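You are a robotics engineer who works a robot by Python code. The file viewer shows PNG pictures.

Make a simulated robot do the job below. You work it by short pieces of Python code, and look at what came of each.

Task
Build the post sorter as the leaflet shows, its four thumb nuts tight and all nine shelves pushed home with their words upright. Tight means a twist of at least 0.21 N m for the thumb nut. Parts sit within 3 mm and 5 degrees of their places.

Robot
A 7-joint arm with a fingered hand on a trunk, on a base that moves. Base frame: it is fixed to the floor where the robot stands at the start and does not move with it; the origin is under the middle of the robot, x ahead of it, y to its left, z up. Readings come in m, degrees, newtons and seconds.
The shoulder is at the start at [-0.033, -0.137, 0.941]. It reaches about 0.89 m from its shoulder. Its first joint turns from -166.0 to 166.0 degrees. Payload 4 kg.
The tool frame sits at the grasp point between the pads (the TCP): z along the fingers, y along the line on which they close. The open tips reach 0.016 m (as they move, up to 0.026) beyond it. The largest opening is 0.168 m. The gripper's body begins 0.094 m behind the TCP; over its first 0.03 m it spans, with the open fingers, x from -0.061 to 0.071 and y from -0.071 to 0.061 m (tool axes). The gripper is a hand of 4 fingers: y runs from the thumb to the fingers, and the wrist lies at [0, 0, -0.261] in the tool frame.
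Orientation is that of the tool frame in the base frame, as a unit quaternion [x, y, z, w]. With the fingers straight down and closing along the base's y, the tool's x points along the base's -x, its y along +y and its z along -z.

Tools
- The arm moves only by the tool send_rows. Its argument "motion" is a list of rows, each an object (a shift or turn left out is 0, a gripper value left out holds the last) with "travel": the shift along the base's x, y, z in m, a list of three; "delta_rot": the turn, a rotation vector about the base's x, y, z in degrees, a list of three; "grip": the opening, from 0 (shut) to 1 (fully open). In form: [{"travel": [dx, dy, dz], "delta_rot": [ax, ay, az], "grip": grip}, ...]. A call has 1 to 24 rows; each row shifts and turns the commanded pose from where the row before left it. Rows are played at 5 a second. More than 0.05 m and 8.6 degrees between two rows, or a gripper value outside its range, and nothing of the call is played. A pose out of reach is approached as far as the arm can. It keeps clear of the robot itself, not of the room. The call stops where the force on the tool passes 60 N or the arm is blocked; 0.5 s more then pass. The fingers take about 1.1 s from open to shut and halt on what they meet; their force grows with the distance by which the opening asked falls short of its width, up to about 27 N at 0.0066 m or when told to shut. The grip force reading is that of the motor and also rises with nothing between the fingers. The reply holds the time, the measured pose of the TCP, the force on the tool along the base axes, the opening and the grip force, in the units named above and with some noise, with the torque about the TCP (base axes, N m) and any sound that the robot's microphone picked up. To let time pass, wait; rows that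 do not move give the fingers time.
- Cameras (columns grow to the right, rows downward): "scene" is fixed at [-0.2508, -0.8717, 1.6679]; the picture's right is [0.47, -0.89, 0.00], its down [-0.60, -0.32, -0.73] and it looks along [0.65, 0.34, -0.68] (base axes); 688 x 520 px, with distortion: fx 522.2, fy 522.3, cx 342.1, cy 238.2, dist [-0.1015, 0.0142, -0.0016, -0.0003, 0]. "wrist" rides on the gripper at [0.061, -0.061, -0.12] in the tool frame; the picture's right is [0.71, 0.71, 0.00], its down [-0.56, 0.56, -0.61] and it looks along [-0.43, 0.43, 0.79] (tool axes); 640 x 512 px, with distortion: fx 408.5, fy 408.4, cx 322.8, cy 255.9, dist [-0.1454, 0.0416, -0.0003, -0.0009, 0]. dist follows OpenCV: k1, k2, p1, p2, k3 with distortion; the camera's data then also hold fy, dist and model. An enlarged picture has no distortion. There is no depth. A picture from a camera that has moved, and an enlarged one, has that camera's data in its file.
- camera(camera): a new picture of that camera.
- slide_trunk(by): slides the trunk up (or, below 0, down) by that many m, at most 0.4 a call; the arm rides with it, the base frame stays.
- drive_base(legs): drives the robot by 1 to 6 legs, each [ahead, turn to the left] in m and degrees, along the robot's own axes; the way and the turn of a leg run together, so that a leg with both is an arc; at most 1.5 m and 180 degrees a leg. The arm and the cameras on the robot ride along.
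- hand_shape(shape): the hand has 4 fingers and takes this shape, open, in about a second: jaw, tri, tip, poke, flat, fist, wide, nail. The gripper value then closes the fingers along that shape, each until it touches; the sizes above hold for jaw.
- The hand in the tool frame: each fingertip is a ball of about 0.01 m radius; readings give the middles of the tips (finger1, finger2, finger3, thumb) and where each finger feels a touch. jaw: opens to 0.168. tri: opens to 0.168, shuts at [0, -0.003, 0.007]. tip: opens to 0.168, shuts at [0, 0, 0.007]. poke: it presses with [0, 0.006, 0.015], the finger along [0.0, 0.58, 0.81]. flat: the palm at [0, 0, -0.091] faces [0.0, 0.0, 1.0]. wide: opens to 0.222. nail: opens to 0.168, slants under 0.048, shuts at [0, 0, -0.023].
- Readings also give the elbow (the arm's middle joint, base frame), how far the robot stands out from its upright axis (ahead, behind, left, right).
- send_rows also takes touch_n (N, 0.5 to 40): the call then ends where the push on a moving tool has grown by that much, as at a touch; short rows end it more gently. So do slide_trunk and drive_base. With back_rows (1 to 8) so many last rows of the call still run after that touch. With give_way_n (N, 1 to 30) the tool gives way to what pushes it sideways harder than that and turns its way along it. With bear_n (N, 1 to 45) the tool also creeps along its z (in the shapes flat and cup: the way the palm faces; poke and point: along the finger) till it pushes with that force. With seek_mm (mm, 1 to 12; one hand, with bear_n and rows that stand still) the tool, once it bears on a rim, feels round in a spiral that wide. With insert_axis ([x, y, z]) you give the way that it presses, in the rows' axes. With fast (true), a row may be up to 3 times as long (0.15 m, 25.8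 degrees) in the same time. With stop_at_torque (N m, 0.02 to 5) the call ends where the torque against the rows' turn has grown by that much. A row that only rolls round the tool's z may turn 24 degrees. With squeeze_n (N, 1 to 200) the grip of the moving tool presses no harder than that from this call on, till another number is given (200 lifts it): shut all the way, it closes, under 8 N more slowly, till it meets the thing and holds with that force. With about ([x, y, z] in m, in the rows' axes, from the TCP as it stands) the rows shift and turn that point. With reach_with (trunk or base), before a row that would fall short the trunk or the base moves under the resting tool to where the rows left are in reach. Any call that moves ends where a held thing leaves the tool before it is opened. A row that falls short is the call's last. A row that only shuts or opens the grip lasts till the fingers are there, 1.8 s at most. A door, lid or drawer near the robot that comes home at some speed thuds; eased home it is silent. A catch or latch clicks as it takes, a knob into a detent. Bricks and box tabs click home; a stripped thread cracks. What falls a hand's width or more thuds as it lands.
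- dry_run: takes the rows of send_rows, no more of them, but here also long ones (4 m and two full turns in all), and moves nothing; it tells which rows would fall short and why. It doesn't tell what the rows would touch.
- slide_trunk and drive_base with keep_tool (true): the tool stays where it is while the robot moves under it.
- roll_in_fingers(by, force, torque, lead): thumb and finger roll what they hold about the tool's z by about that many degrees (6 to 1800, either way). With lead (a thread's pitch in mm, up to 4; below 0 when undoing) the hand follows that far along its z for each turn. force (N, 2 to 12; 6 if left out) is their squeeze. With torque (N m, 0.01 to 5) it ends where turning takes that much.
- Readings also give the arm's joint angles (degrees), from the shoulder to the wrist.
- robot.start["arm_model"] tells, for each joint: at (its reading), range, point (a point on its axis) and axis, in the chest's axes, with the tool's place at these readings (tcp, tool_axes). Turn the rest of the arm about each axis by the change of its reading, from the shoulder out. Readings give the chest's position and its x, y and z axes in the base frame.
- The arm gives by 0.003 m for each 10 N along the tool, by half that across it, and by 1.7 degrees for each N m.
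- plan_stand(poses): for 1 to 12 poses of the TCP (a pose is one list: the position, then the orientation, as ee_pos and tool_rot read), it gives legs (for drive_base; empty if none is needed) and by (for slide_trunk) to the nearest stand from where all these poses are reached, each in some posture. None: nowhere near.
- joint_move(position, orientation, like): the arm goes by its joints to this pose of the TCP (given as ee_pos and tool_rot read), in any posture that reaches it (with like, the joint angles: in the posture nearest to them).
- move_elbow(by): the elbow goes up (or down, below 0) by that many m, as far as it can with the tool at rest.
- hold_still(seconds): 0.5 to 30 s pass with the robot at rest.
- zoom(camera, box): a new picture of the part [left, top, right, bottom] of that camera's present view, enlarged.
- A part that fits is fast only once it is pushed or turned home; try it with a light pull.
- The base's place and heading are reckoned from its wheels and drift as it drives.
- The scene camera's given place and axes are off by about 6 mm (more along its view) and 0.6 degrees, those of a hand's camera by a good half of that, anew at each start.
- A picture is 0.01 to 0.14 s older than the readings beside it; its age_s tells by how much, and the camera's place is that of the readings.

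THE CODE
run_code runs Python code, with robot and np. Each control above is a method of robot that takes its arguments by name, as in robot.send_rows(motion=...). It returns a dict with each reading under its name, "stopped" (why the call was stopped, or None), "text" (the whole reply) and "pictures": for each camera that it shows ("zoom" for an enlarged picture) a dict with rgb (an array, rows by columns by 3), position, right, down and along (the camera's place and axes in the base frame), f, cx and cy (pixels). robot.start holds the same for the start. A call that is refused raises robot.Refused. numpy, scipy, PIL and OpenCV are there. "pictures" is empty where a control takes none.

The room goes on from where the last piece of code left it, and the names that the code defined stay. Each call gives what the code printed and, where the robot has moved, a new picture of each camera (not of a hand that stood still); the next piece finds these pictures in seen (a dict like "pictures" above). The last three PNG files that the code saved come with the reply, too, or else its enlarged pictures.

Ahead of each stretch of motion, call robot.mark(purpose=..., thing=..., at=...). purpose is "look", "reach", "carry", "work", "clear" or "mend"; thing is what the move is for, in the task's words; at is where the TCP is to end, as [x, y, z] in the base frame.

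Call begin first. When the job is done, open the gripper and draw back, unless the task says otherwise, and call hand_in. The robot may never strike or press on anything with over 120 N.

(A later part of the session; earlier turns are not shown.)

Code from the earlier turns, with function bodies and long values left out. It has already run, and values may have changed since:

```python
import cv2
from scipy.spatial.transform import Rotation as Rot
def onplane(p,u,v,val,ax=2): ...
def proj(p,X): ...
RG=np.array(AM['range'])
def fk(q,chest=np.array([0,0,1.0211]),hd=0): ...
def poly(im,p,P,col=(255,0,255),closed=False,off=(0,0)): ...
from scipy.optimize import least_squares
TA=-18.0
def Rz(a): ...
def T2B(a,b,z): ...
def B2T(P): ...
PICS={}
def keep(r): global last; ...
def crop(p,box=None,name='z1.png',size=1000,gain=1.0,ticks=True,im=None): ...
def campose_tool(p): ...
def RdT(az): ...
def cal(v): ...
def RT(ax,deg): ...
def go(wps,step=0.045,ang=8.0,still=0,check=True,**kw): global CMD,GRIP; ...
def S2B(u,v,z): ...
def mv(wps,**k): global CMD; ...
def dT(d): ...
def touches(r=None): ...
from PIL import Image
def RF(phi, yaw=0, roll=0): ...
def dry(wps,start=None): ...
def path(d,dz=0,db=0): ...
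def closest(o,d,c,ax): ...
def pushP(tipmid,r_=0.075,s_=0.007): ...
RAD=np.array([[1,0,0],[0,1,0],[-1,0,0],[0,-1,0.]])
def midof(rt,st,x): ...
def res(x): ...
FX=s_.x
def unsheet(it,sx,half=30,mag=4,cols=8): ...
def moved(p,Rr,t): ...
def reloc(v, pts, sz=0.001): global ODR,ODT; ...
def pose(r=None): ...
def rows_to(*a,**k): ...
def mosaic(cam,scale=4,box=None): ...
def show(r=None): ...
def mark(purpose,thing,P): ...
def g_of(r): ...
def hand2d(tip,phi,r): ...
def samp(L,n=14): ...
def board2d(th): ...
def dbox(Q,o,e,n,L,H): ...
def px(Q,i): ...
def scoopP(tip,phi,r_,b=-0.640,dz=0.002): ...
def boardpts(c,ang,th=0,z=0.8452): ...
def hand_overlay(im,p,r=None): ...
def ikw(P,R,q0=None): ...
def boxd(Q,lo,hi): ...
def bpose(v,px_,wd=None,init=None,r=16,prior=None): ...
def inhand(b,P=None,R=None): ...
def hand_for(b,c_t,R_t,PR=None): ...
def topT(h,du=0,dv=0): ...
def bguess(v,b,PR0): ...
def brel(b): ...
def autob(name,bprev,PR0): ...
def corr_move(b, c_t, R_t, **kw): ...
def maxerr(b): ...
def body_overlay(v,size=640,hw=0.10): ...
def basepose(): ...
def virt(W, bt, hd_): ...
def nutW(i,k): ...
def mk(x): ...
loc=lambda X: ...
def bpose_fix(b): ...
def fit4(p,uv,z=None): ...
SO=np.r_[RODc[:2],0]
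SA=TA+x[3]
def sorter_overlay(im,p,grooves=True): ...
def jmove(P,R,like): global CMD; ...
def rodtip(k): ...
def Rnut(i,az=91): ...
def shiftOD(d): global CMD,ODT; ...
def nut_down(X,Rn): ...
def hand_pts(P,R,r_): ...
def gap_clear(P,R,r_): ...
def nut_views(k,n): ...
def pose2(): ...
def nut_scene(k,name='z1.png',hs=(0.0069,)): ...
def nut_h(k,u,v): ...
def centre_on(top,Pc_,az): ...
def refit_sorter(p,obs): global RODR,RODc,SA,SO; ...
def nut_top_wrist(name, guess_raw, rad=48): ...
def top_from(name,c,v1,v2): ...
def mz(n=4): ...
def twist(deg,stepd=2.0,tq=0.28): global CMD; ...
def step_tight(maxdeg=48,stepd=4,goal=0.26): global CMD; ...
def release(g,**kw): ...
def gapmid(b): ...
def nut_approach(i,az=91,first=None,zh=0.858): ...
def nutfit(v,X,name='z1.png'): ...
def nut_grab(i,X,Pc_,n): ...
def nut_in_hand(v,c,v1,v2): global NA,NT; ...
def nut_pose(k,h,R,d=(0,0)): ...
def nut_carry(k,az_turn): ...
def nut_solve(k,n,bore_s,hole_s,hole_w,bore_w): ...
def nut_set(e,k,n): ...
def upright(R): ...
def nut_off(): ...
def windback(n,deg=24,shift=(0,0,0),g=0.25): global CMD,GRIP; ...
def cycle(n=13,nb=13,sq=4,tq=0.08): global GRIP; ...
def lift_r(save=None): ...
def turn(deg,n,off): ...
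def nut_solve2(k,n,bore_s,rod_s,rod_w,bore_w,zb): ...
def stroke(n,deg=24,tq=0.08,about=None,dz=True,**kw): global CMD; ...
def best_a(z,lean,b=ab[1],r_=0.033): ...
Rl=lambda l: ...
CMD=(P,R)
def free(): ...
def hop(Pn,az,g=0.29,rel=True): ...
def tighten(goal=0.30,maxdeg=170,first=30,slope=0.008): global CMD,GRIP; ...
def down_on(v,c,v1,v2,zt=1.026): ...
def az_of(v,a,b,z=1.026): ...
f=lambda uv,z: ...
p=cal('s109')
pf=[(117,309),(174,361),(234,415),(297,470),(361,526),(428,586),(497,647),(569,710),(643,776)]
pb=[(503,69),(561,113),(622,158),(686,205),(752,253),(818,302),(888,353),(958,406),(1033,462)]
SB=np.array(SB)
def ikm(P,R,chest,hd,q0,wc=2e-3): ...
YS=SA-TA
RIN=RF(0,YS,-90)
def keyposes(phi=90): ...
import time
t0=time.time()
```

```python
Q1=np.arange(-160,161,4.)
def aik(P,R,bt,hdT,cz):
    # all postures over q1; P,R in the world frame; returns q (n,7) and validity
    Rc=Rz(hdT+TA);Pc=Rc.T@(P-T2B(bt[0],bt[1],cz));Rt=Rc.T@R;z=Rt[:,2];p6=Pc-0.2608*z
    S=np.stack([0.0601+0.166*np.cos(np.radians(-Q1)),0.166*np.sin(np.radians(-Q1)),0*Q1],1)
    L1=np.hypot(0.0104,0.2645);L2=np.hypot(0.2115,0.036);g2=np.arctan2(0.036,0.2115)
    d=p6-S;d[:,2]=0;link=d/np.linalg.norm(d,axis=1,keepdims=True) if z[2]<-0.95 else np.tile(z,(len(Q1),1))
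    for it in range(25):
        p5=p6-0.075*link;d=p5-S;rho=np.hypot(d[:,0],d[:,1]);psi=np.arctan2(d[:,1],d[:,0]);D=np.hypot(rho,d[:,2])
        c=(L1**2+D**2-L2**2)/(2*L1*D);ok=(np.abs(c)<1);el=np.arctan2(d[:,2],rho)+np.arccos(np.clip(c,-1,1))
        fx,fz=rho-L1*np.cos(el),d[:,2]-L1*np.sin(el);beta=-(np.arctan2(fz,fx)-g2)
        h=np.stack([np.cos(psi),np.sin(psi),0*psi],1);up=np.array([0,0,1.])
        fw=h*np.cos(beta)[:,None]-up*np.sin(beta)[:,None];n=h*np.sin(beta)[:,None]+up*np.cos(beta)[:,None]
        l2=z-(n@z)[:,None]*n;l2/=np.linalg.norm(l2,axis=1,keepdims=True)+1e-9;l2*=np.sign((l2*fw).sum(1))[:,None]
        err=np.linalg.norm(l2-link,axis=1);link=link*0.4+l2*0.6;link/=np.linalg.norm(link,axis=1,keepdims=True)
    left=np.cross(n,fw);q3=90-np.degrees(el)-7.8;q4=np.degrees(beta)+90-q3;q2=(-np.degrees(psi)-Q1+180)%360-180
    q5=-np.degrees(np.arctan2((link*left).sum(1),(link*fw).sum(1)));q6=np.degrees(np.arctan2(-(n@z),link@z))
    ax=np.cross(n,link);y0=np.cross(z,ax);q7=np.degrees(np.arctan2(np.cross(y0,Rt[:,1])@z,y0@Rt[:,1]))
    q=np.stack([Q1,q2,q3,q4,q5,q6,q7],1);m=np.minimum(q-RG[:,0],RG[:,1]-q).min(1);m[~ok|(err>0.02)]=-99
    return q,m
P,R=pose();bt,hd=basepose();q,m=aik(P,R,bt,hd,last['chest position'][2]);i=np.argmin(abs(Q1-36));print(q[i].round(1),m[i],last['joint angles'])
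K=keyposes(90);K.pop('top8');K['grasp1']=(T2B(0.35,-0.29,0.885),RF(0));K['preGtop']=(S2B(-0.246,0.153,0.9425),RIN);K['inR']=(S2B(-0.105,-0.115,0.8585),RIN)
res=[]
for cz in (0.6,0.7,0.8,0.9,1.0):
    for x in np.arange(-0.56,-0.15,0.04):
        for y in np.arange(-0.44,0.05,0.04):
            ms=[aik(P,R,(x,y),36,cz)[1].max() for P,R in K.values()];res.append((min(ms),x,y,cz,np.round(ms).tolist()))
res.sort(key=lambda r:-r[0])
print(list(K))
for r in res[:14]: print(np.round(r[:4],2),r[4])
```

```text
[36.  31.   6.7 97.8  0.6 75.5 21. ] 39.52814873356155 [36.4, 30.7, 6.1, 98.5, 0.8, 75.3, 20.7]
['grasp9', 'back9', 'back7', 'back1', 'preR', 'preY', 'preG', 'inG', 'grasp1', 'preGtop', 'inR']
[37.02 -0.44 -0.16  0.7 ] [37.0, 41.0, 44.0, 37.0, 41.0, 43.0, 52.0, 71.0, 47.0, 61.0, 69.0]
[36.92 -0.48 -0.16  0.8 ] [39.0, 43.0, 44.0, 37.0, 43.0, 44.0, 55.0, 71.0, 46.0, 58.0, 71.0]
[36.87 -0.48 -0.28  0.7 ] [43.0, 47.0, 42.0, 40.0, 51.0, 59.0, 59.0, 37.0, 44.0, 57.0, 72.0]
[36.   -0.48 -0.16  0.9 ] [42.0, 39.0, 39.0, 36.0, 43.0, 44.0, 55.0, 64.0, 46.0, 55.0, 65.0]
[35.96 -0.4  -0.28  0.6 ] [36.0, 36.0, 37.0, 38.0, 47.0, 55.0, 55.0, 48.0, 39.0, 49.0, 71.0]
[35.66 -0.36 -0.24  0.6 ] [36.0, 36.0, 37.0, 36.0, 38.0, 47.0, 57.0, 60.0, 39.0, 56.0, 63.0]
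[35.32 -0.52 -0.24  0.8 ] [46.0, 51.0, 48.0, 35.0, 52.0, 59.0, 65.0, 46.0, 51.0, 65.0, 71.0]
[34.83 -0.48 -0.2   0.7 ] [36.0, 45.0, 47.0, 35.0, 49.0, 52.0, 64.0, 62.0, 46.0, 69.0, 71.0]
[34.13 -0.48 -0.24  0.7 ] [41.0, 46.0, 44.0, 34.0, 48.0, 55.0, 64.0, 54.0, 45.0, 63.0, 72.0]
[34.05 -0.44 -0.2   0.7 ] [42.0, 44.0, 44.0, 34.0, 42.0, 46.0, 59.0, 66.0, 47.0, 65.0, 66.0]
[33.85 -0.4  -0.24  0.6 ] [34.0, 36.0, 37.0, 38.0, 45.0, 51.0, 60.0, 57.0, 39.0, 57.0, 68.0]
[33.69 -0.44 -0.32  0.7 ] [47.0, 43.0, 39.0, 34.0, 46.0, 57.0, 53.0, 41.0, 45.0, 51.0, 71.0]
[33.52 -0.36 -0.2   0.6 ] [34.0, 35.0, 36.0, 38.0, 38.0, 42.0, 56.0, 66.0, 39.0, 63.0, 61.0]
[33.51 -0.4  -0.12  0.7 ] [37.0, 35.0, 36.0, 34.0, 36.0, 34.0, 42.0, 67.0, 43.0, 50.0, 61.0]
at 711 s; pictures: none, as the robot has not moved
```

```python
SHA=SB[:,0].copy();SHB=SB[:,1].copy();RKY=-0.55
def fing_pts(P,R,r_,n=24):
    Q=[];rr=[];m=midof(r_,0.007,FX)
    for f in range(4):
        L=np.array([RAD[f]*FX[0]+[0,0,FX[1]],RAD[f]*m[0]+[0,0,m[1]],RAD[f]*r_+[0,0,0.007]]);Q.append(samp(L,n));rr.append(np.r_[np.linspace(0.013,0.0125,n),np.interp(np.linspace(0,1,n),[0,0.25,1],[0.0125,0.0105,0.0105])])
    Q2,r2=hand_pts(P,R,r_)
    return np.vstack([P+np.vstack(Q)@R.T,Q2[64:]]),np.concatenate(rr+[r2[64:]])
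def rack_clear(P,R,r_,own,present=range(9),A=None):
    A=SHA if A is None else A
    Q,rr=fing_pts(P,R,r_);T=B2T(Q);S=(Q-SO)@Rz(SA);o={}
    pl=lambda i:(boxd(T,(A[i],SHB[i]-0.002,0.806),(A[i]+0.17,SHB[i]+0.002,0.931))-rr).min()
    br=lambda i:(boxd(T,(A[i]-0.0077,SHB[i]-0.0075,0.815),(A[i],SHB[i]+0.0075,0.922))-rr).min()
    oth=[i for i in present if i!=own]
    o['ownplate']=pl(own);o['ownbar']=br(own);o['plates']=min([pl(i) for i in oth]+[1]);o['bars']=min([br(i) for i in oth]+[1])
    o['sorter']=min((boxd(S,(-0.1025,-0.2405,0.985),(0.1025,0.2405,1.003))-rr).min(),(boxd(S,(-0.0735,-0.2395,0.8),(0.0735,-0.2125,1.023))-rr).min(),(boxd(S,(-0.1005,-0.2396,0.8),(0.1005,0.2396,0.82))-rr).min(),(boxd(S,(-0.0835,-0.207,0.8),(0.091,0.207,0.99))-rr).min())
    o['table']=(boxd(T,(0.31,-2,0.76),(1.2,2,0.8))-rr).min()
    return {k:round(float(v),4) for k,v in o.items()}
def top_pose(i,phi,da,d=0.003,lean=0,r_=0.017):
    R=RT([1,0,0],lean)@RF(phi,RKY);up=R@np.array([1,-1,0])/np.sqrt(2)
    tip=T2B(SHA[i]+da,SHB[i],0.931-d)
    return tip+up*r_/np.sqrt(2)-R[:,2]*0.007,R
for phi in (90,80,70,62,55):
    for da in (0.011,0.016):
        P,R=top_pose(0,phi,da);print(phi,da,B2T(P).round(3),'open',rack_clear(P,R,0.0215,0),'shut',[rack_clear(P,R,0.017,0)[k] for k in ('plates','sorter')])
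```

```text
90 0.011 [ 0.399 -0.287  0.935] open {'ownplate': 0.0024, 'ownbar': 0.0019, 'plates': -0.0002, 'bars': 0.0025, 'sorter': -0.0004, 'table': 0.1175} shut [0.0025, 0.0015]
90 0.016 [ 0.404 -0.287  0.935] open {'ownplate': 0.0024, 'ownbar': 0.0055, 'plates': -0.0002, 'bars': 0.0058, 'sorter': 0.0, 'table': 0.1175} shut [0.0025, 0.0019]
80 0.011 [ 0.397 -0.287  0.937] open {'ownplate': 0.0026, 'ownbar': 0.0017, 'plates': -0.0005, 'bars': 0.0017, 'sorter': -0.0022, 'table': 0.1169} shut [0.0023, 0.0]
80 0.016 [ 0.402 -0.287  0.937] open {'ownplate': 0.0026, 'ownbar': 0.0053, 'plates': -0.0005, 'bars': 0.0046, 'sorter': -0.0018, 'table': 0.1169} shut [0.0023, 0.0004]
70 0.011 [ 0.395 -0.287  0.939] open {'ownplate': 0.0027, 'ownbar': 0.0015, 'plates': -0.0015, 'bars': 0.0008, 'sorter': -0.0033, 'table': 0.1164} shut [0.0014, -0.0003]
70 0.016 [ 0.4   -0.287  0.939] open {'ownplate': 0.0027, 'ownbar': 0.0051, 'plates': -0.0016, 'bars': 0.0031, 'sorter': -0.0031, 'table': 0.1164} shut [0.0014, -0.0008]
62 0.011 [ 0.394 -0.287  0.94 ] open {'ownplate': 0.0027, 'ownbar': 0.0015, 'plates': -0.0021, 'bars': -0.0003, 'sorter': 0.0009, 'table': 0.116} shut [0.0005, 0.0041]
62 0.016 [ 0.399 -0.287  0.94 ] open {'ownplate': 0.0027, 'ownbar': 0.0047, 'plates': -0.0027, 'bars': 0.0016, 'sorter': -0.0022, 'table': 0.116} shut [0.0003, 0.001]
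55 0.011 [ 0.392 -0.287  0.941] open {'ownplate': 0.0027, 'ownbar': 0.0014, 'plates': -0.0024, 'bars': -0.0013, 'sorter': 0.0075, 'table': 0.1157} shut [-0.0, 0.0102]
55 0.016 [ 0.397 -0.287  0.941] open {'ownplate': 0.0027, 'ownbar': 0.0043, 'plates': -0.0039, 'bars': 0.0001, 'sorter': 0.0032, 'table': 0.1157} shut [-0.001, 0.0061]
at 711 s; pictures: none, as the robot has not moved
```

```python
W=[]
for i,phi,da in ((6,90,0.03),(3,90,0.03),(0,55,0.012)):
    P,R=top_pose(i,phi,da,0.001);W+=[(P+[0,0,0.03],R,None),(P,R,None),(P+dT([-0.04,0,0]),R,None),(P+dT([-0.04,0,0.03]),R,None)]
    print(i,rack_clear(P,R,0.0215,i));q,m=aik(P,R,*basepose(),1.0997);print(q[m.argmax()].round(0),m.max().round(0))
print(dry(W))
def virt2(W,bt,hd_,cz): return [(w[0]+[0,0,last['chest position'][2]-cz],w[1],None) for w in virt(W,bt,hd_)]
def cyc_poses(i,v,z,ag=0.345):
    R0=RF(0,RKY);b=SHB[i]
    return [(T2B(ag-0.05,b,0.889),R0,None),(T2B(ag,b,0.889),R0,None),(T2B(0.205,b,0.90),R0,None),(S2B(-0.275,v+0.02-0.04,z+0.01),RIN,None),(S2B(-0.246,v+0.02,z),RIN,None),(S2B(-0.14,v+0.02,z),RIN,None),(S2B(-0.108,v,z),RIN,None),(S2B(-0.2,v,z),RIN,None)]
for L,th in ((0.52,-36),(0.5,-20),(0.56,-40)):
    b0,h0=basepose();hm=np.radians(h0+th/2);ch=L*np.sinc(np.radians(th)/2/np.pi);bt=b0-ch*np.array([np.cos(hm),np.sin(hm)])
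    for cz in (0.68,0.78):
        print('==',L,th,bt.round(3),round(h0+th),cz)
        print(dry(virt2(cyc_poses(6,0.1335,0.9425)+cyc_poses(0,0.1335,0.8585)+cyc_poses(8,-0.1335,0.8585,0.383)[:7],bt,h0+th,cz))[:400])
```

```text
6 {'ownplate': 0.0024, 'ownbar': 0.0183, 'plates': 0.0009, 'bars': 0.0173, 'sorter': 0.1806, 'table': 0.1195}
[48. 59. 29. 92.  0. 60. 65.] 55.0
3 {'ownplate': 0.0024, 'ownbar': 0.0183, 'plates': 0.0005, 'bars': 0.0175, 'sorter': 0.0909, 'table': 0.1195}
[20. 86. 27. 95.  0. 58. 66.] 49.0
0 {'ownplate': 0.0027, 'ownbar': 0.0029, 'plates': -0.0021, 'bars': 0.0007, 'sorter': 0.0066, 'table': 0.1177}
[ 24. 119.  12. 131. -44.  38.  57.] 16.0
every row is in reach
fingertips at the last pose, as now bent (base frame): [[0.258, -0.407, 0.983], [0.221, -0.394, 0.956], [0.237, -0.349, 0.955], [0.274, -0.361, 0.983]]
== 0.52 -36 [-0.423 -0.238] 0 0.68
Traceback (most recent call last):
  File "code236", line 14, in <module>
    print(dry(virt2(cyc_poses(6,0.1335,0.9425)+cyc_poses(0,0.1335,0.8585)+cyc_poses(8,-0.1335,0.8585,0.383)[:7],bt,h0+th,cz))[:400])
          ~~~^^^^^^^^^^^^^^^^^^^^^^^^^^^^^^^^^^^^^^^^^^^^^^^^^^^^^^^^^^^^^^^^^^^^^^^^^^^^^^^^^^^^^^^^^^^^^^^^^^^^^^^^^^^^^^^^
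  File "code103", line 10, in dry
    rows,_,_=rows_to(wps,start=start or pose(),step=9,ang=400);return robot.dry_run(motion=rows)['text']
                                                                      ~~~~~~~~~~~~~^^^^^^^^^^^^^
Refused: row 20 goes too far
at 711 s; pictures: scene, wrist
```

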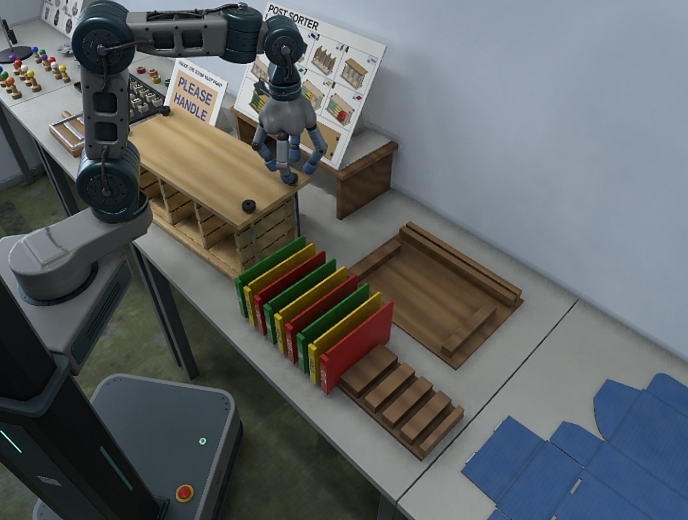

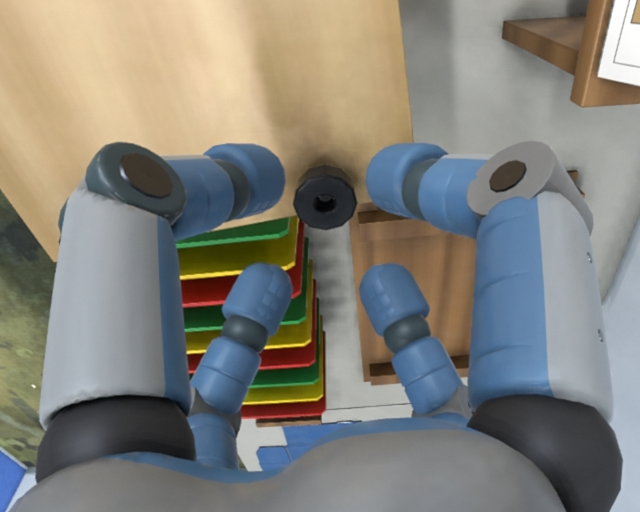

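```python
def stand_of(L,th):
    b0,h0=basepose();hm=np.radians(h0+th/2);ch=L*np.sinc(np.radians(th)/2/np.pi);return b0-ch*np.array([np.cos(hm),np.sin(hm)]),h0+th
for L,th in ((0.52,-36),(0.5,-20),(0.56,-40)):
    bt,hh=stand_of(L,th)
    for cz in (0.68,0.78):
        print('==',L,th,bt.round(3),round(hh),cz)
        for Wc in (cyc_poses(0,0.1335,0.8585)+cyc_poses(6,0.1335,0.9425)[:6],cyc_poses(2,-0.1335,0.8585,0.383)+cyc_poses(8,-0.1335,0.9425,0.383)):
            try: print('   ',dry(virt2(Wc,bt,hh,cz)).split('fingertips')[0][:500].replace('\n',' | '))
            except robot.Refused as ex: print('   ',ex)
```

```text
== 0.52 -36 [-0.423 -0.238] 0 0.68
    every row is in reach | 
    every row is in reach | 
== 0.52 -36 [-0.423 -0.238] 0 0.78
    every row is in reach | 
    every row is in reach | 
== 0.5 -20 [-0.384 -0.298] 16 0.68
    every row is in reach | 
    every row is in reach | 
== 0.5 -20 [-0.384 -0.298] 16 0.78
    every row is in reach | 
    every row is in reach | 
== 0.56 -40 [-0.464 -0.231] -4 0.68
    every row is in reach | 
    every row is in reach | 
== 0.56 -40 [-0.464 -0.231] -4 0.78
    every row is in reach | 
    every row is in reach |
at 711 s; pictures: scene, wrist
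```

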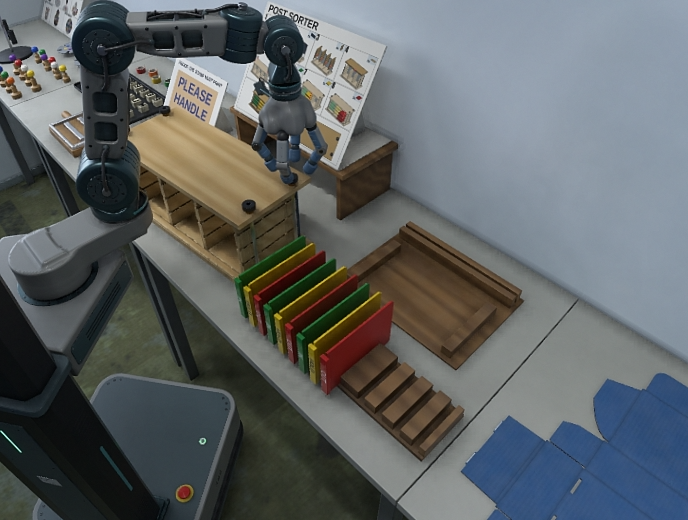

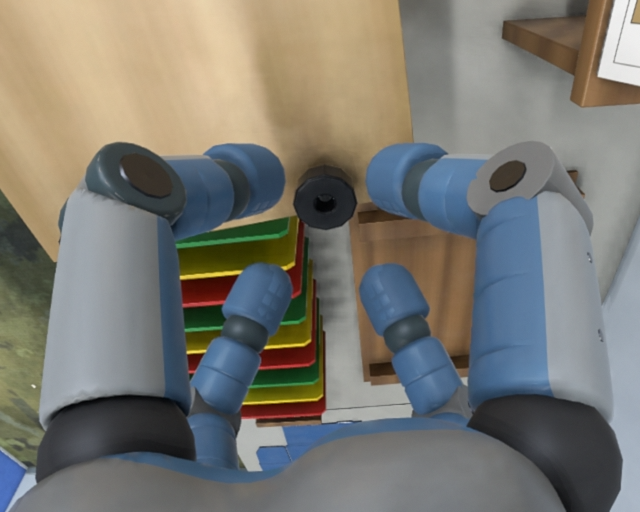

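```python
P7,R7=top_pose(6,90,0.03,0.001)
mark('reach','green shelf',P7)
r=mv([(T2B(0.52,-0.32,1.05),RdT(55),0.2),(P7+[0,0,0.04],R7,g_of(0.0215)),(P7+[0,0,0.022],R7,None,0.01)],still=1)
PICS['w112']=mosaic('wrist',2)
def rack_overlay(im,p,A=None,present=range(9),col=(255,0,255)):
    A=SHA if A is None else A;dv=dT([np.cos(np.radians(RKY)),np.sin(np.radians(RKY)),0]);nv=dT([0,1,0])
    for i in present:
        X=T2B(A[i],SHB[i],0.931)
        poly(im,p,np.array([X+nv*0.002,X+nv*0.002+dv*0.164,X-nv*0.002+dv*0.164,X-nv*0.002]),col,True)
        Y=X-[0,0,0.009]
        poly(im,p,np.array([Y+nv*0.0075,Y+nv*0.0075-dv*0.0077,Y-nv*0.0075-dv*0.0077,Y-nv*0.0075]),(0,255,255),True)
p=cal('w112');im=p['rgb'].copy();rack_overlay(im,p);crop(p,None,'z1.png',im.shape[1],1.2,im=im)
```

```text
t 713.8 stop None T [ 0.4154 -0.471   0.9602] F [-0.6  0.3 -0.6] M [0.05 0.02 0.02] w 0.0237 gf 0.1 q [54.9, 50.4, 23.6, 94.9, 0.1, 61.5, 66.6] chest z 1.0997
   err mm [0.6 1.6 1.2] deg [-0.08  0.14  0.05] tips [[0.0204, 0.0001, 0.0074], [0.0006, 0.0204, 0.0072], [-0.0217, -0.0001, 0.0073], [-0.0005, -0.0203, 0.0059]]
at 714 s; pictures: scene, wrist, z1.png
```

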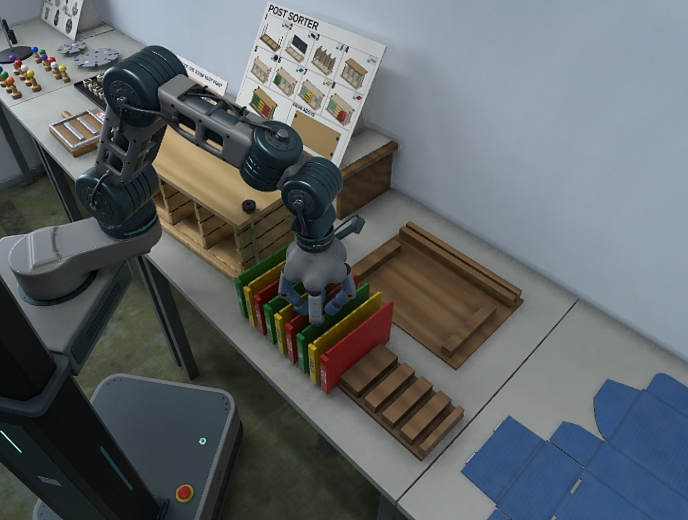

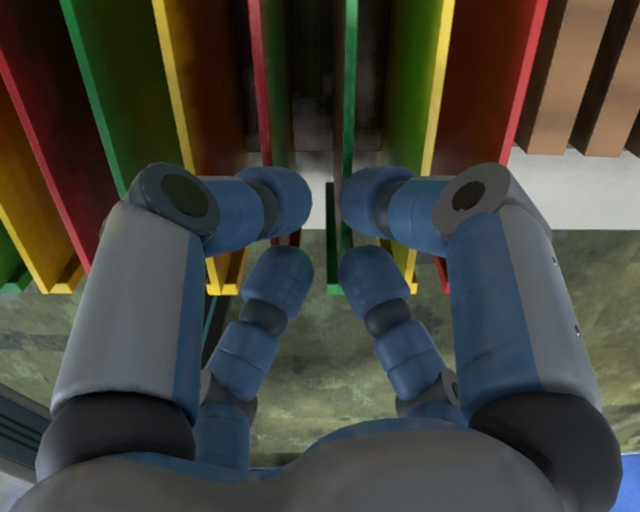

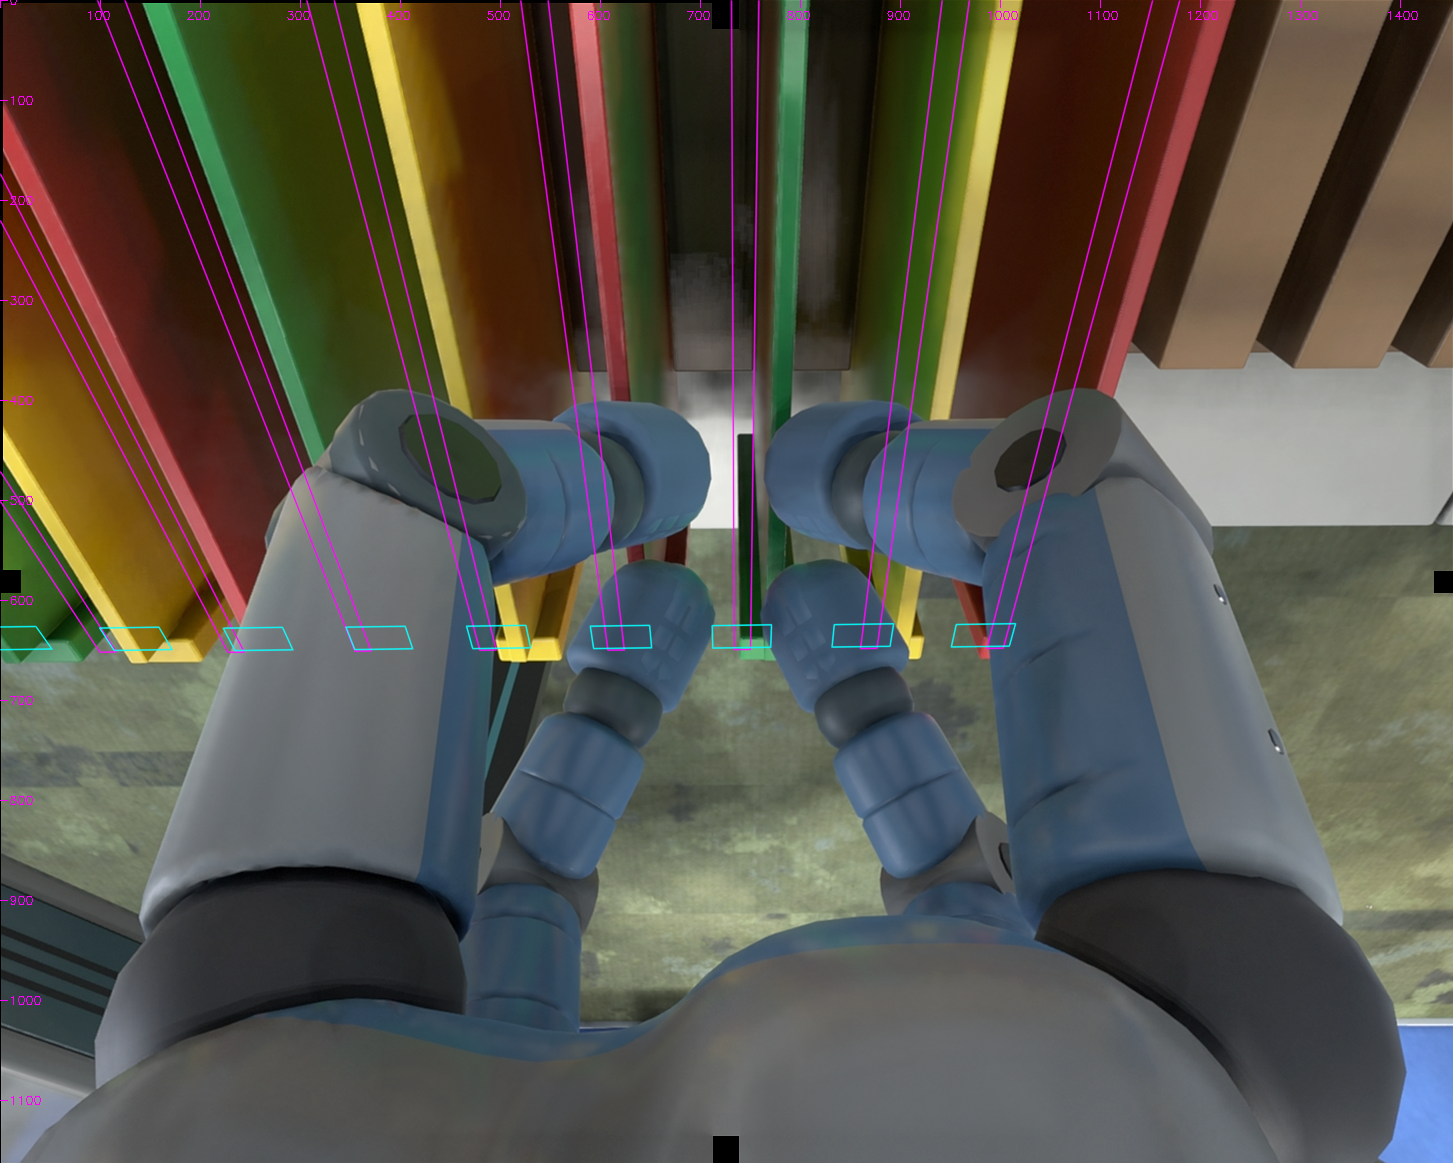

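```python
from scipy.optimize import minimize
def hand_mask(p,P,R,r_,grow=0.003):
    Q,rr=fing_pts(P,R,r_);m=np.zeros(p['rgb'].shape[:2],np.uint8);d=(Q-p['position'])@np.array(p['along']);uv=proj(p,Q)
    for (u,v),r1,dd in zip(uv[:192],rr[:192],d[:192]):
        if dd>0.02 and abs(u)<1e4 and abs(v)<1e4: cv2.circle(m,(int(u),int(v)),int((r1+grow)*p['f']/dd),1,-1)
    m[int(p['cy']+0.38*p['f']):]=1
    return m
def edge_fit(v,segs,mask=None,rng=((0,0),(-0.012,0.012),(-0.008,0.008)),free_=(1,2),sig=1.5,st=0.0007,yaw=True,quiet=False):
    # segs: world segments; finds the shift (T axes) of the camera that lays them on picture edges
    p=cal(v);im=p['rgb'].astype(np.float32)**0.6
    X=np.vstack([np.linspace(a,b,30) for a,b in segs]);D=np.vstack([np.tile((b-a)/np.linalg.norm(b-a),(30,1)) for a,b in segs])
    uv=proj(p,X);H,W=im.shape[:2];ok=(uv[:,0]>40)&(uv[:,0]<W-40)&(uv[:,1]>35)&(uv[:,1]<H-35)&((X-p['position'])@np.array(p['along'])>0.03)
    if mask is not None: ok&=mask[np.clip(uv[:,1].astype(int),0,H-1),np.clip(uv[:,0].astype(int),0,W-1)]==0
    X,D=X[ok],D[ok];t=proj(p,X+D*1e-3)-proj(p,X);t/=np.linalg.norm(t,axis=1,keepdims=True);nn=np.stack([-t[:,1],t[:,0]],1).astype(np.float32);c=X.mean(0)
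    def mk(s): g=cv2.GaussianBlur(im,(0,0),s);return cv2.Sobel(g,cv2.CV_32F,1,0),cv2.Sobel(g,cv2.CV_32F,0,1)
    def sc(x,G):
        Y=(X-c)@Rz(-x[3]*1000).T+c-dT(x[:3]);u=proj(p,Y).astype(np.float32)
        gx,gy=[cv2.remap(g,u[:,:1],u[:,1:],cv2.INTER_LINEAR)[:,0] for g in G];return np.sqrt(np.linalg.norm(gx*nn[:,:1]+gy*nn[:,1:],axis=1)).mean()
    G=mk(sig*2);gr=[np.arange(a,b+1e-9,st) for a,b in rng];best=max(((sc(np.array([a,b,z,0]),G),a,b,z) for a in gr[0] for b in gr[1] for z in gr[2]));x=np.r_[best[1:],0]
    idx=list(free_)+([3] if yaw else [])
    for s in (sig*2,sig):
        G=mk(s)
        def f(y): x2=x.copy();x2[idx]=y;return -sc(x2,G)
        y0=x[idx];o=minimize(f,y0,method='Nelder-Mead',options=dict(initial_simplex=np.vstack([y0,y0+np.eye(len(idx))*0.0005]),xatol=2e-5,fatol=1e-4));x[idx]=o.x
    if not quiet: print('camera shift T mm',(x[:3]*1000).round(1),'yaw',(x[3]*1000).round(2),'score',round(-o.fun,2),'n',len(X))
    return dT(x[:3]),x[3]*1000,c
def top_segs(present=range(9),A=None,a0=0.005,a1=0.16):
    A=SHA if A is None else A;dv=dT([np.cos(np.radians(RKY)),np.sin(np.radians(RKY)),0]);nv=dT([0,1,0])
    return [(T2B(A[i],SHB[i],0.931)+nv*s+dv*a0,T2B(A[i],SHB[i],0.931)+nv*s+dv*a1) for i in present for s in (0.002,-0.002)]
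p=cal('w112');Pc_,Rc_=campose_tool(PICS['w112'])
d,yw,c=edge_fit('w112',top_segs(),hand_mask(p,Pc_,Rc_,0.021))
q=moved(p,np.eye(3),d);im=p['rgb'].copy();rack_overlay(im,q);crop(p,(0,0,1452,800),'z1.png',1452,1.2,im=im)
print(B2T(Pc_),B2T(Pc_+d),B2T(P7))
```

```text
camera shift T mm [ 0.   7.4 -1.7] yaw -0.03 score 4.25 n 193
[ 0.4187 -0.4717  0.9617] [ 0.4187 -0.4643  0.96  ] [ 0.4148 -0.4726  0.937 ]
at 714 s; pictures: z1.png
```

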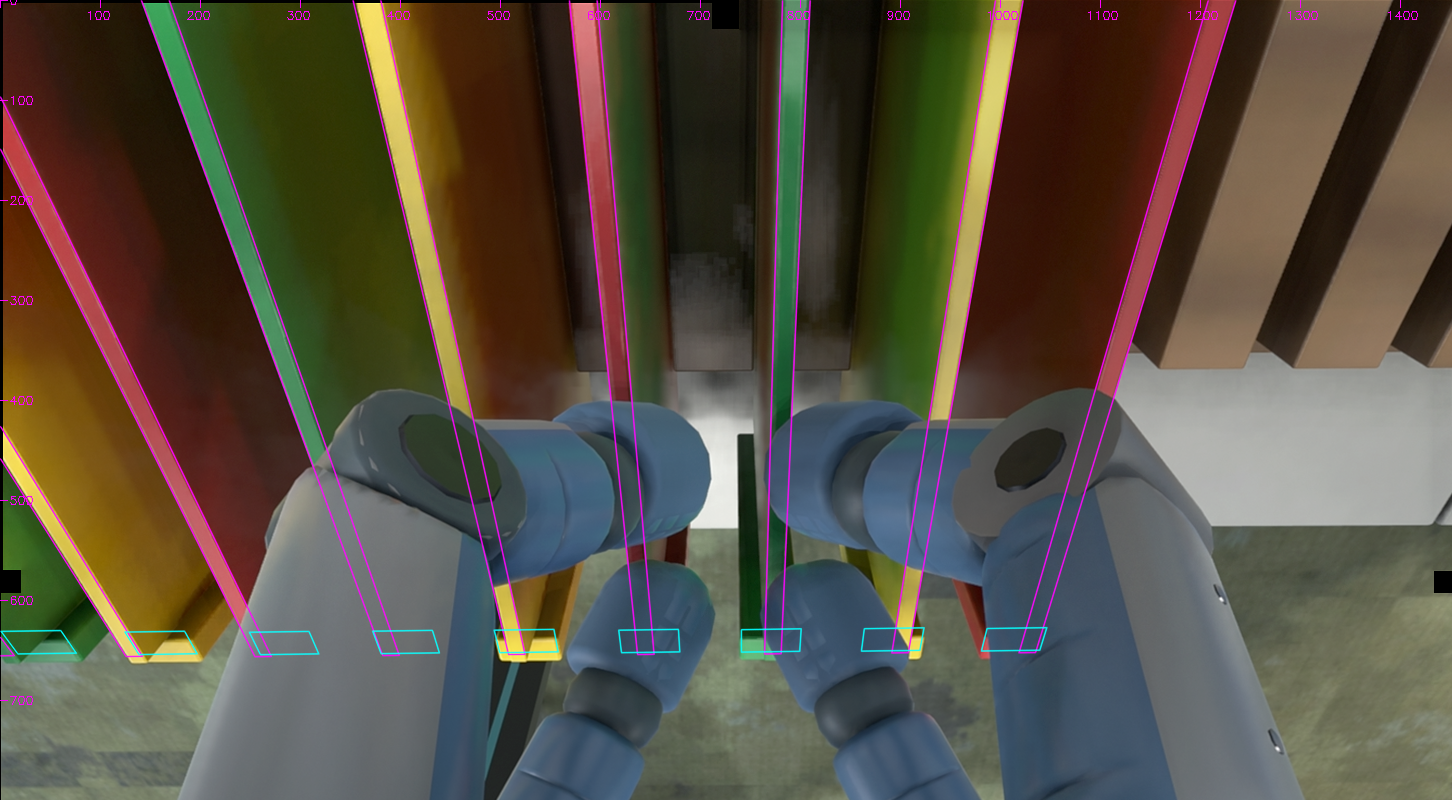

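```python
def look_top(n,present=range(9),r_=0.021,box=(40,0,600,200)):
    v='w%d'%n;PICS[v]=mosaic('wrist',2,box);p=cal(v);Pc_,Rc_=campose_tool(PICS[v])
    d,yw,c=edge_fit(v,top_segs(present),hand_mask(p,Pc_,Rc_,r_));print('true TCP',B2T(Pc_+d).round(4));return Pc_+d
def rel(e,**kw): return (CMD[0]+e,CMD[1],None)
Pt=Pc_+d;e=(P7-Pt)
r=go([(CMD[0]+e+[0,0,0.012],CMD[1],None,0.007)],still=1,touch_n=3)
Pt=look_top(113);e=P7-Pt;e-=dT([1,0,0])*(e@dT([1,0,0]));print(B2T(e))
if abs(B2T(e)[1])<0.003:
    r=go([(CMD[0]+e*[1,1,0.35],CMD[1],None,0.005),(CMD[0]+e,CMD[1],None,0.004)],touch_n=2.5,check=False)
    Pt=look_top(114);print(B2T(P7-Pt))
```

```text
t 715.0 stop None T [ 0.4111 -0.4792  0.9495] F [ 0.4 -1.   0. ] M [ 0.01 -0.04  0.  ] w 0.0237 gf 0.0 q [55.7, 50.5, 25.2, 94.7, 0.1, 60.1, 65.7] chest z 1.0997
   err mm [0.2 1.6 1.5] deg [-0.08  0.14  0.05] tips [[0.0204, 0.0001, 0.0074], [0.0006, 0.0204, 0.0072], [-0.0217, -0.0001, 0.0073], [-0.0005, -0.0203, 0.0059]]
camera shift T mm [ 0.   8.1 -0.8] yaw -0.05 score 4.49 n 118
true TCP [ 0.4134 -0.4726  0.9493]
[-0.     -0.     -0.0123]
t 716.3 stop None T [ 0.4099 -0.4795  0.9382] F [-0.2 -0.4 -0.4] M [0.   0.02 0.04] w 0.0237 gf 0.1 q [55.5, 50.9, 26.3, 95.7, 0.1, 58.0, 65.5] chest z 1.0997
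   err mm [-0.9  1.4  2.5] deg [-0.11  0.03  0.05] tips [[0.0204, 0.0001, 0.0074], [0.0006, 0.0204, 0.0072], [-0.0217, -0.0001, 0.0073], [-0.0005, -0.0203, 0.0059]]
camera shift T mm [ 0.   7.8 -0.6] yaw 0.12 score 4.42 n 104
true TCP [ 0.4115 -0.4726  0.937 ]
[ 0.0032 -0.     -0.    ]
at 716 s; pictures: scene, wrist, 1954_zoom.png, 1955_zoom.png, 1956_zoom.png
```

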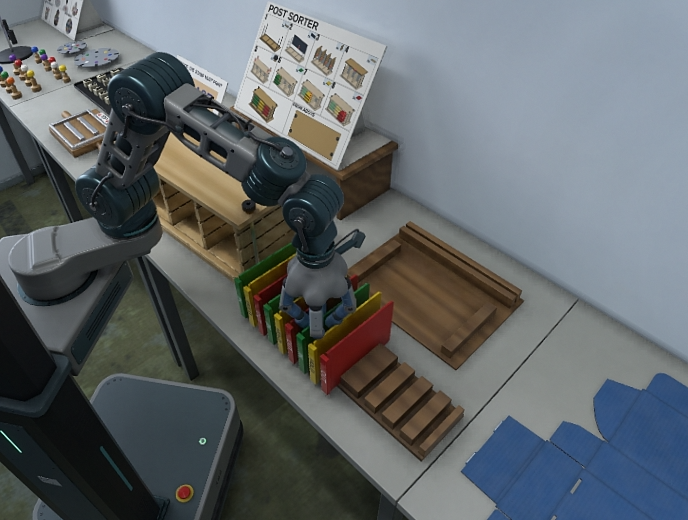

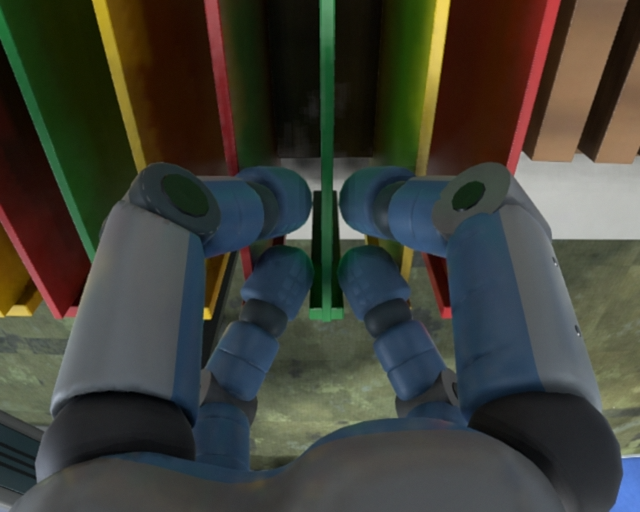

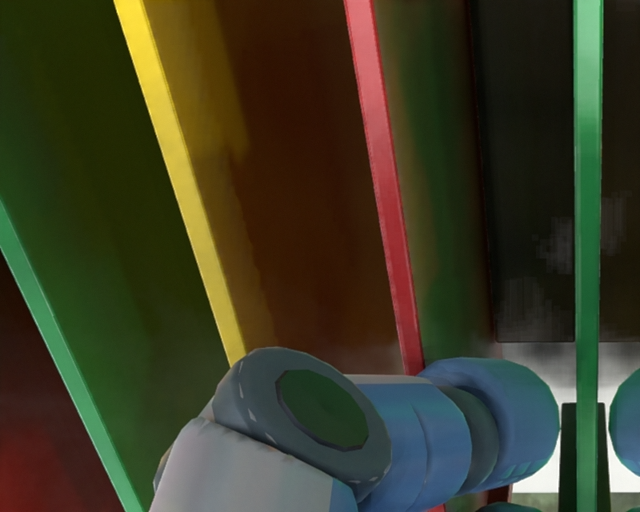

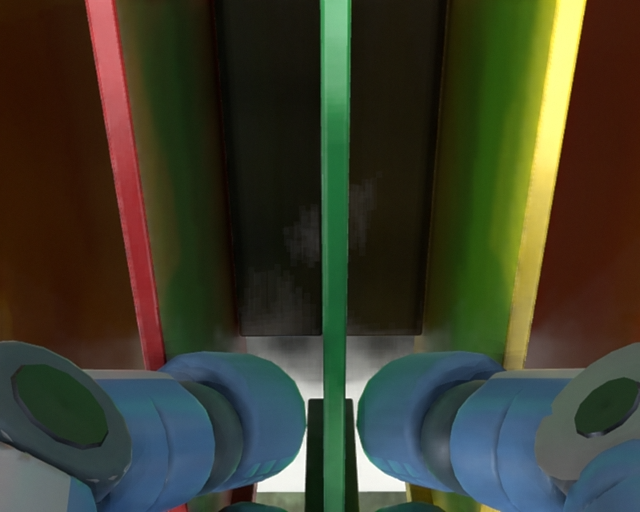

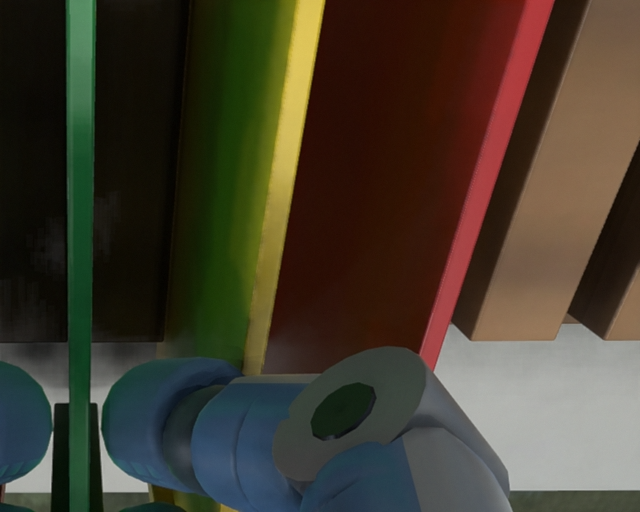

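```python
DV_=dT([np.cos(np.radians(RKY)),np.sin(np.radians(RKY)),0])
mark('work','green shelf',pose()[0]-DV_*0.04)
r=keep(robot.send_rows(motion=[{'grip':0.0}],squeeze_n=5));GRIP=0;show();touches()
if sum(t is not None for t in (last.get('touch') or []))>=2:
    r=go([(CMD[0]-DV_*0.04+[0,0,0.0005],CMD[1],None,0.008)],touch_n=4,check=False)
def rack_scene(name='z1.png',box=(225,225,410,410)):
    PICS['sr']=mosaic('scene',5,box);p=cal('sr');im=(255*(p['rgb']/255.)**(1/1.4)).astype(np.uint8).copy();rack_overlay(im,p,present=PRES);crop(p,None,name,max(im.shape[:2]),1,im=im)
PRES=list(range(9));SHA[6]-=0.04;SHB[6]+=0.0004
rack_scene()
```

```text
t 717.6 stop None T [ 0.4099 -0.4794  0.9378] F [-0.1  0.4 -1. ] M [0.   0.   0.01] w 0.0103 gf 5.2 q [55.5, 50.8, 26.3, 95.7, 0.1, 57.9, 65.5] chest z 1.0997
  tips T [[0.4193, -0.4888, 0.9321], [0.4012, -0.4888, 0.9324], [0.4003, -0.4699, 0.9313], [0.4197, -0.4705, 0.9318]]
  touch [[0.0077, -0.0045, 0.0057], [-0.0058, 0.0078, 0.0065], [-0.0078, 0.0054, 0.0062], [0.0046, -0.0081, 0.0061]]
  touch T [[0.4185, -0.4817, 0.9321], [0.4003, -0.4807, 0.9313], [0.4006, -0.4776, 0.9316], [0.4189, -0.477, 0.9317]]
t 719.7 stop None T [ 0.3731 -0.4788  0.9368] F [ 0.5  0.4 -0.1] M [ 0.02 -0.05  0.03] w 0.0103 gf 5.2 q [56.6, 54.7, 23.5, 100.1, 0.0, 56.3, 60.6] chest z 1.0997
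   ['touch: [[0.0083, -0.0042, 0.006], [-0.0056, 0.0086, 0.0058], [-0.0085, 0.0046, 0.0057], [0.0054, -0.0077, 0.0056]]']
   err mm [2.3 1.7 0.6] deg [-0.11  0.03  0.05] tips [[0.0133, -0.0001, 0.0057], [0.0006, 0.0128, 0.0054], [-0.0135, 0.0002, 0.0065], [0.0005, -0.0132, 0.006]]
at 720 s; pictures: scene, wrist, z1.png
```

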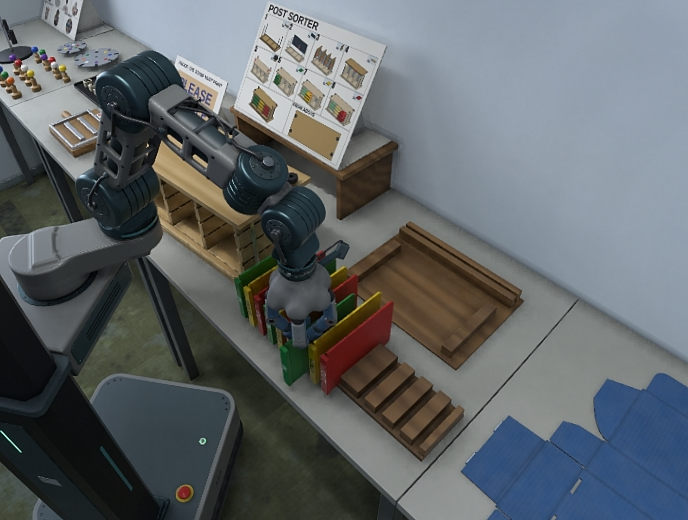

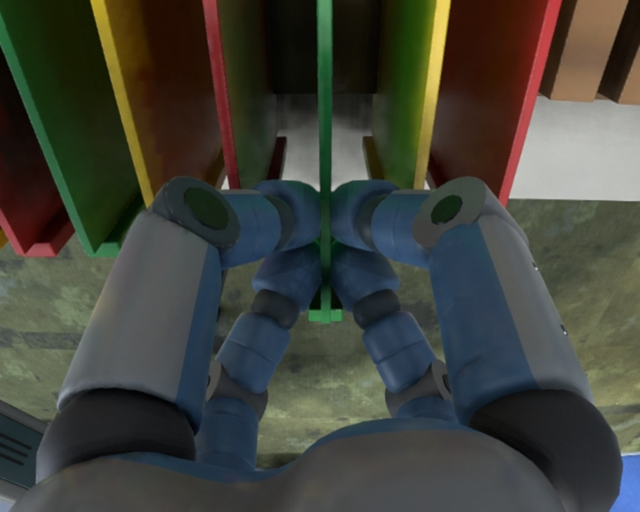

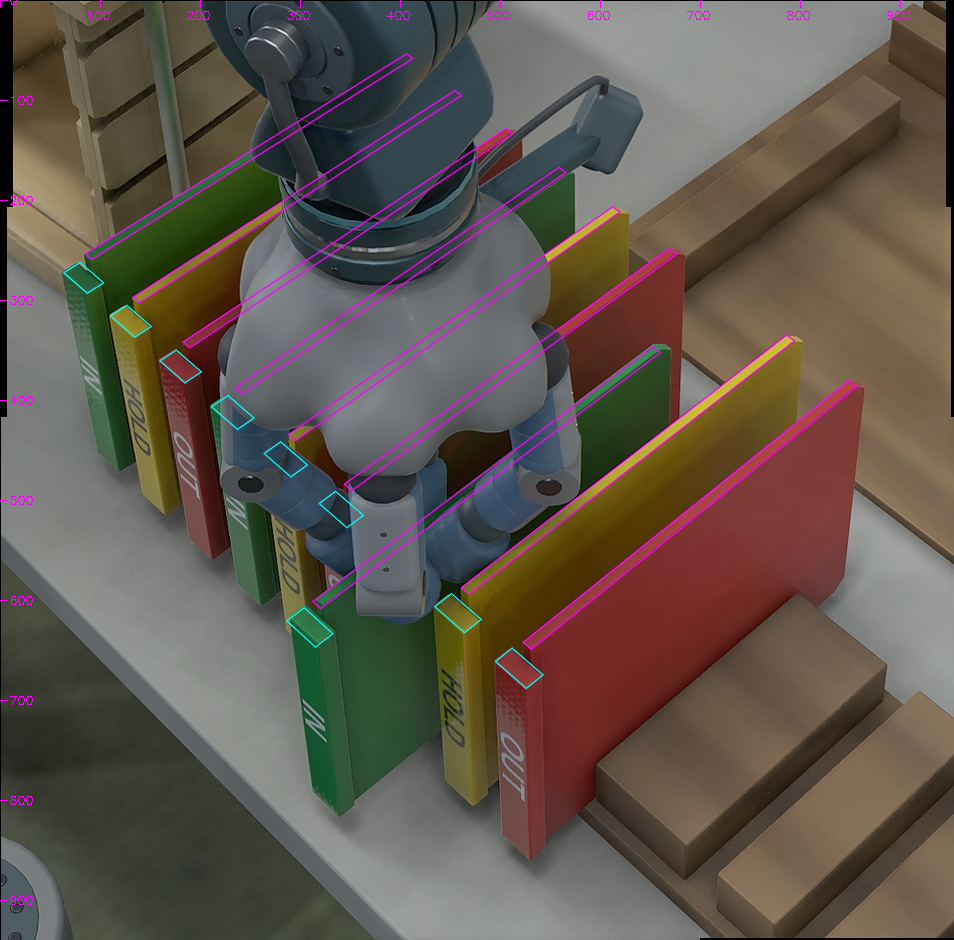

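```python
SHA[6]+=0.001
def let_top(g=None):
    global GRIP
    g=g or g_of(0.0215);r=keep(robot.send_rows(motion=[{'grip':g}]));GRIP=g
    if not free(): r=keep(robot.send_rows(motion=[{'grip':g}]))
    show();print(last['fingertips'],last.get('touch'));return free()
mark('clear','green shelf',pose()[0]+[0,0,0.025])
assert let_top()
P4,R4=top_pose(3,90,0.03,0.001);Pnow=Pt-DV_*0.04
mark('reach','green shelf',P4)
C0=CMD[0].copy();off=C0-Pnow
r=go([(C0+[0,0,0.02],R4,None,0.01),((C0+P4+off)/2+[0,0,0.028],R4,None),(P4+off+[0,0,0.022],R4,None),(P4+off+[0,0,0.013],R4,None,0.009)],still=1)
Pt=look_top(115);e=P4-Pt;e-=dT([1,0,0])*(e@dT([1,0,0]));print(B2T(e))
if abs(B2T(e)[1])<0.0035:
    r=go([(CMD[0]+e*[1,1,0.2],CMD[1],None,0.005),(CMD[0]+e,CMD[1],None,0.004)],touch_n=2.5,check=False)
    Pt=look_top(116);e=B2T(P4-Pt);print(e)
    if not r['stopped'] and abs(e[1])<0.002 and abs(e[2])<0.002:
        mark('work','green shelf',pose()[0]-DV_*0.04)
        r=keep(robot.send_rows(motion=[{'grip':0.0}],squeeze_n=5));GRIP=0;show();touches()
        if sum(t is not None for t in (last.get('touch') or []))>=2:
            r=go([(CMD[0]-DV_*0.041+[0,0,0.0005],CMD[1],None,0.008)],touch_n=4,check=False);SHA[3]-=0.04;SHB[3]+=0.0004
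rack_scene()
```

```text
t 720.7 stop None T [ 0.373  -0.4788  0.937 ] F [-0.3  0.4  0.1] M [ 0.01 -0.03  0.  ] w 0.024 gf 0.0 q [56.6, 54.6, 23.5, 100.1, 0.1, 56.3, 60.6] chest z 1.0997
[[0.0213, 0.001, 0.0075], [0.0006, 0.0215, 0.0075], [-0.021, -0.0006, 0.0071], [-0.0002, -0.0202, 0.006]] None
t 722.6 stop None T [ 0.4167 -0.387   0.9493] F [0.1 0.4 0.5] M [-0.03 -0.05 -0.03] w 0.0239 gf 0.0 q [45.3, 57.7, 13.5, 111.9, 0.1, 54.6, 68.8] chest z 1.0997
   err mm [1.5 1.4 0.1] deg [-0.08  0.14  0.05] tips [[0.0213, 0.001, 0.0075], [0.0006, 0.0215, 0.0075], [-0.021, -0.0006, 0.0071], [-0.0002, -0.0202, 0.006]]
camera shift T mm [ 0.   8.4 -1. ] yaw -0.14 score 4.25 n 136
true TCP [ 0.4174 -0.3802  0.9488]
[ 0.      0.0001 -0.0118]
t 723.8 stop None T [ 0.4149 -0.3865  0.9394] F [-0.3  0.6 -0.4] M [-0.01 -0.    0.01] w 0.0239 gf 0.0 q [45.2, 58.0, 14.6, 112.8, 0.1, 52.6, 68.7] chest z 1.0997
   err mm [-0.4  1.8  2. ] deg [-0.08  0.14  0.05] tips [[0.0213, 0.001, 0.0075], [0.0006, 0.0215, 0.0075], [-0.021, -0.0006, 0.0071], [-0.0002, -0.0202, 0.006]]
camera shift T mm [ 0.   6.8 -1.9] yaw -0.07 score 4.28 n 125
true TCP [ 0.4172 -0.38    0.9383]
[-0.0013 -0.0001 -0.0013]
t 725.2 stop None T [ 0.4149 -0.3865  0.9392] F [ 0.7 -0.1 -0.8] M [0.03 0.02 0.02] w 0.0114 gf 4.6 q [45.2, 58.0, 14.6, 112.8, 0.1, 52.6, 68.7] chest z 1.0997
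  tips T [[0.4238, -0.3957, 0.9337], [0.4053, -0.3964, 0.9331], [0.4061, -0.3779, 0.9333], [0.425, -0.3761, 0.933]]
  touch [[0.008, -0.0058, 0.0058], [-0.0053, 0.008, 0.006], [-0.0082, 0.0054, 0.0065], [0.0049, -0.009, 0.0063]]
  touch T [[0.4246, -0.3881, 0.9334], [0.4054, -0.3883, 0.9332], [0.4052, -0.3844, 0.9327], [0.4247, -0.3837, 0.9329]]
t 727.2 stop None T [ 0.3726 -0.3874  0.9396] F [ 0.2 -0.  -0.1] M [ 0.    0.02 -0.02] w 0.0114 gf 4.6 q [46.9, 62.4, 11.0, 117.7, 0.0, 51.3, 62.5] chest z 1.0997
   ['touch: [[0.0081, -0.0042, 0.0062], [-0.005, 0.0086, 0.0052], [-0.0083, 0.0056, 0.0063], [0.0052, -0.0091, 0.0061]]']
   err mm [-1.7  0.5  1.7] deg [0.   0.   0.05] tips [[0.0129, 0.0001, 0.0055], [0.0004, 0.0138, 0.0061], [-0.0122, 0.0002, 0.0059], [-0.0003, -0.0145, 0.0062]]
at 727 s; pictures: scene, wrist, z1.png
```

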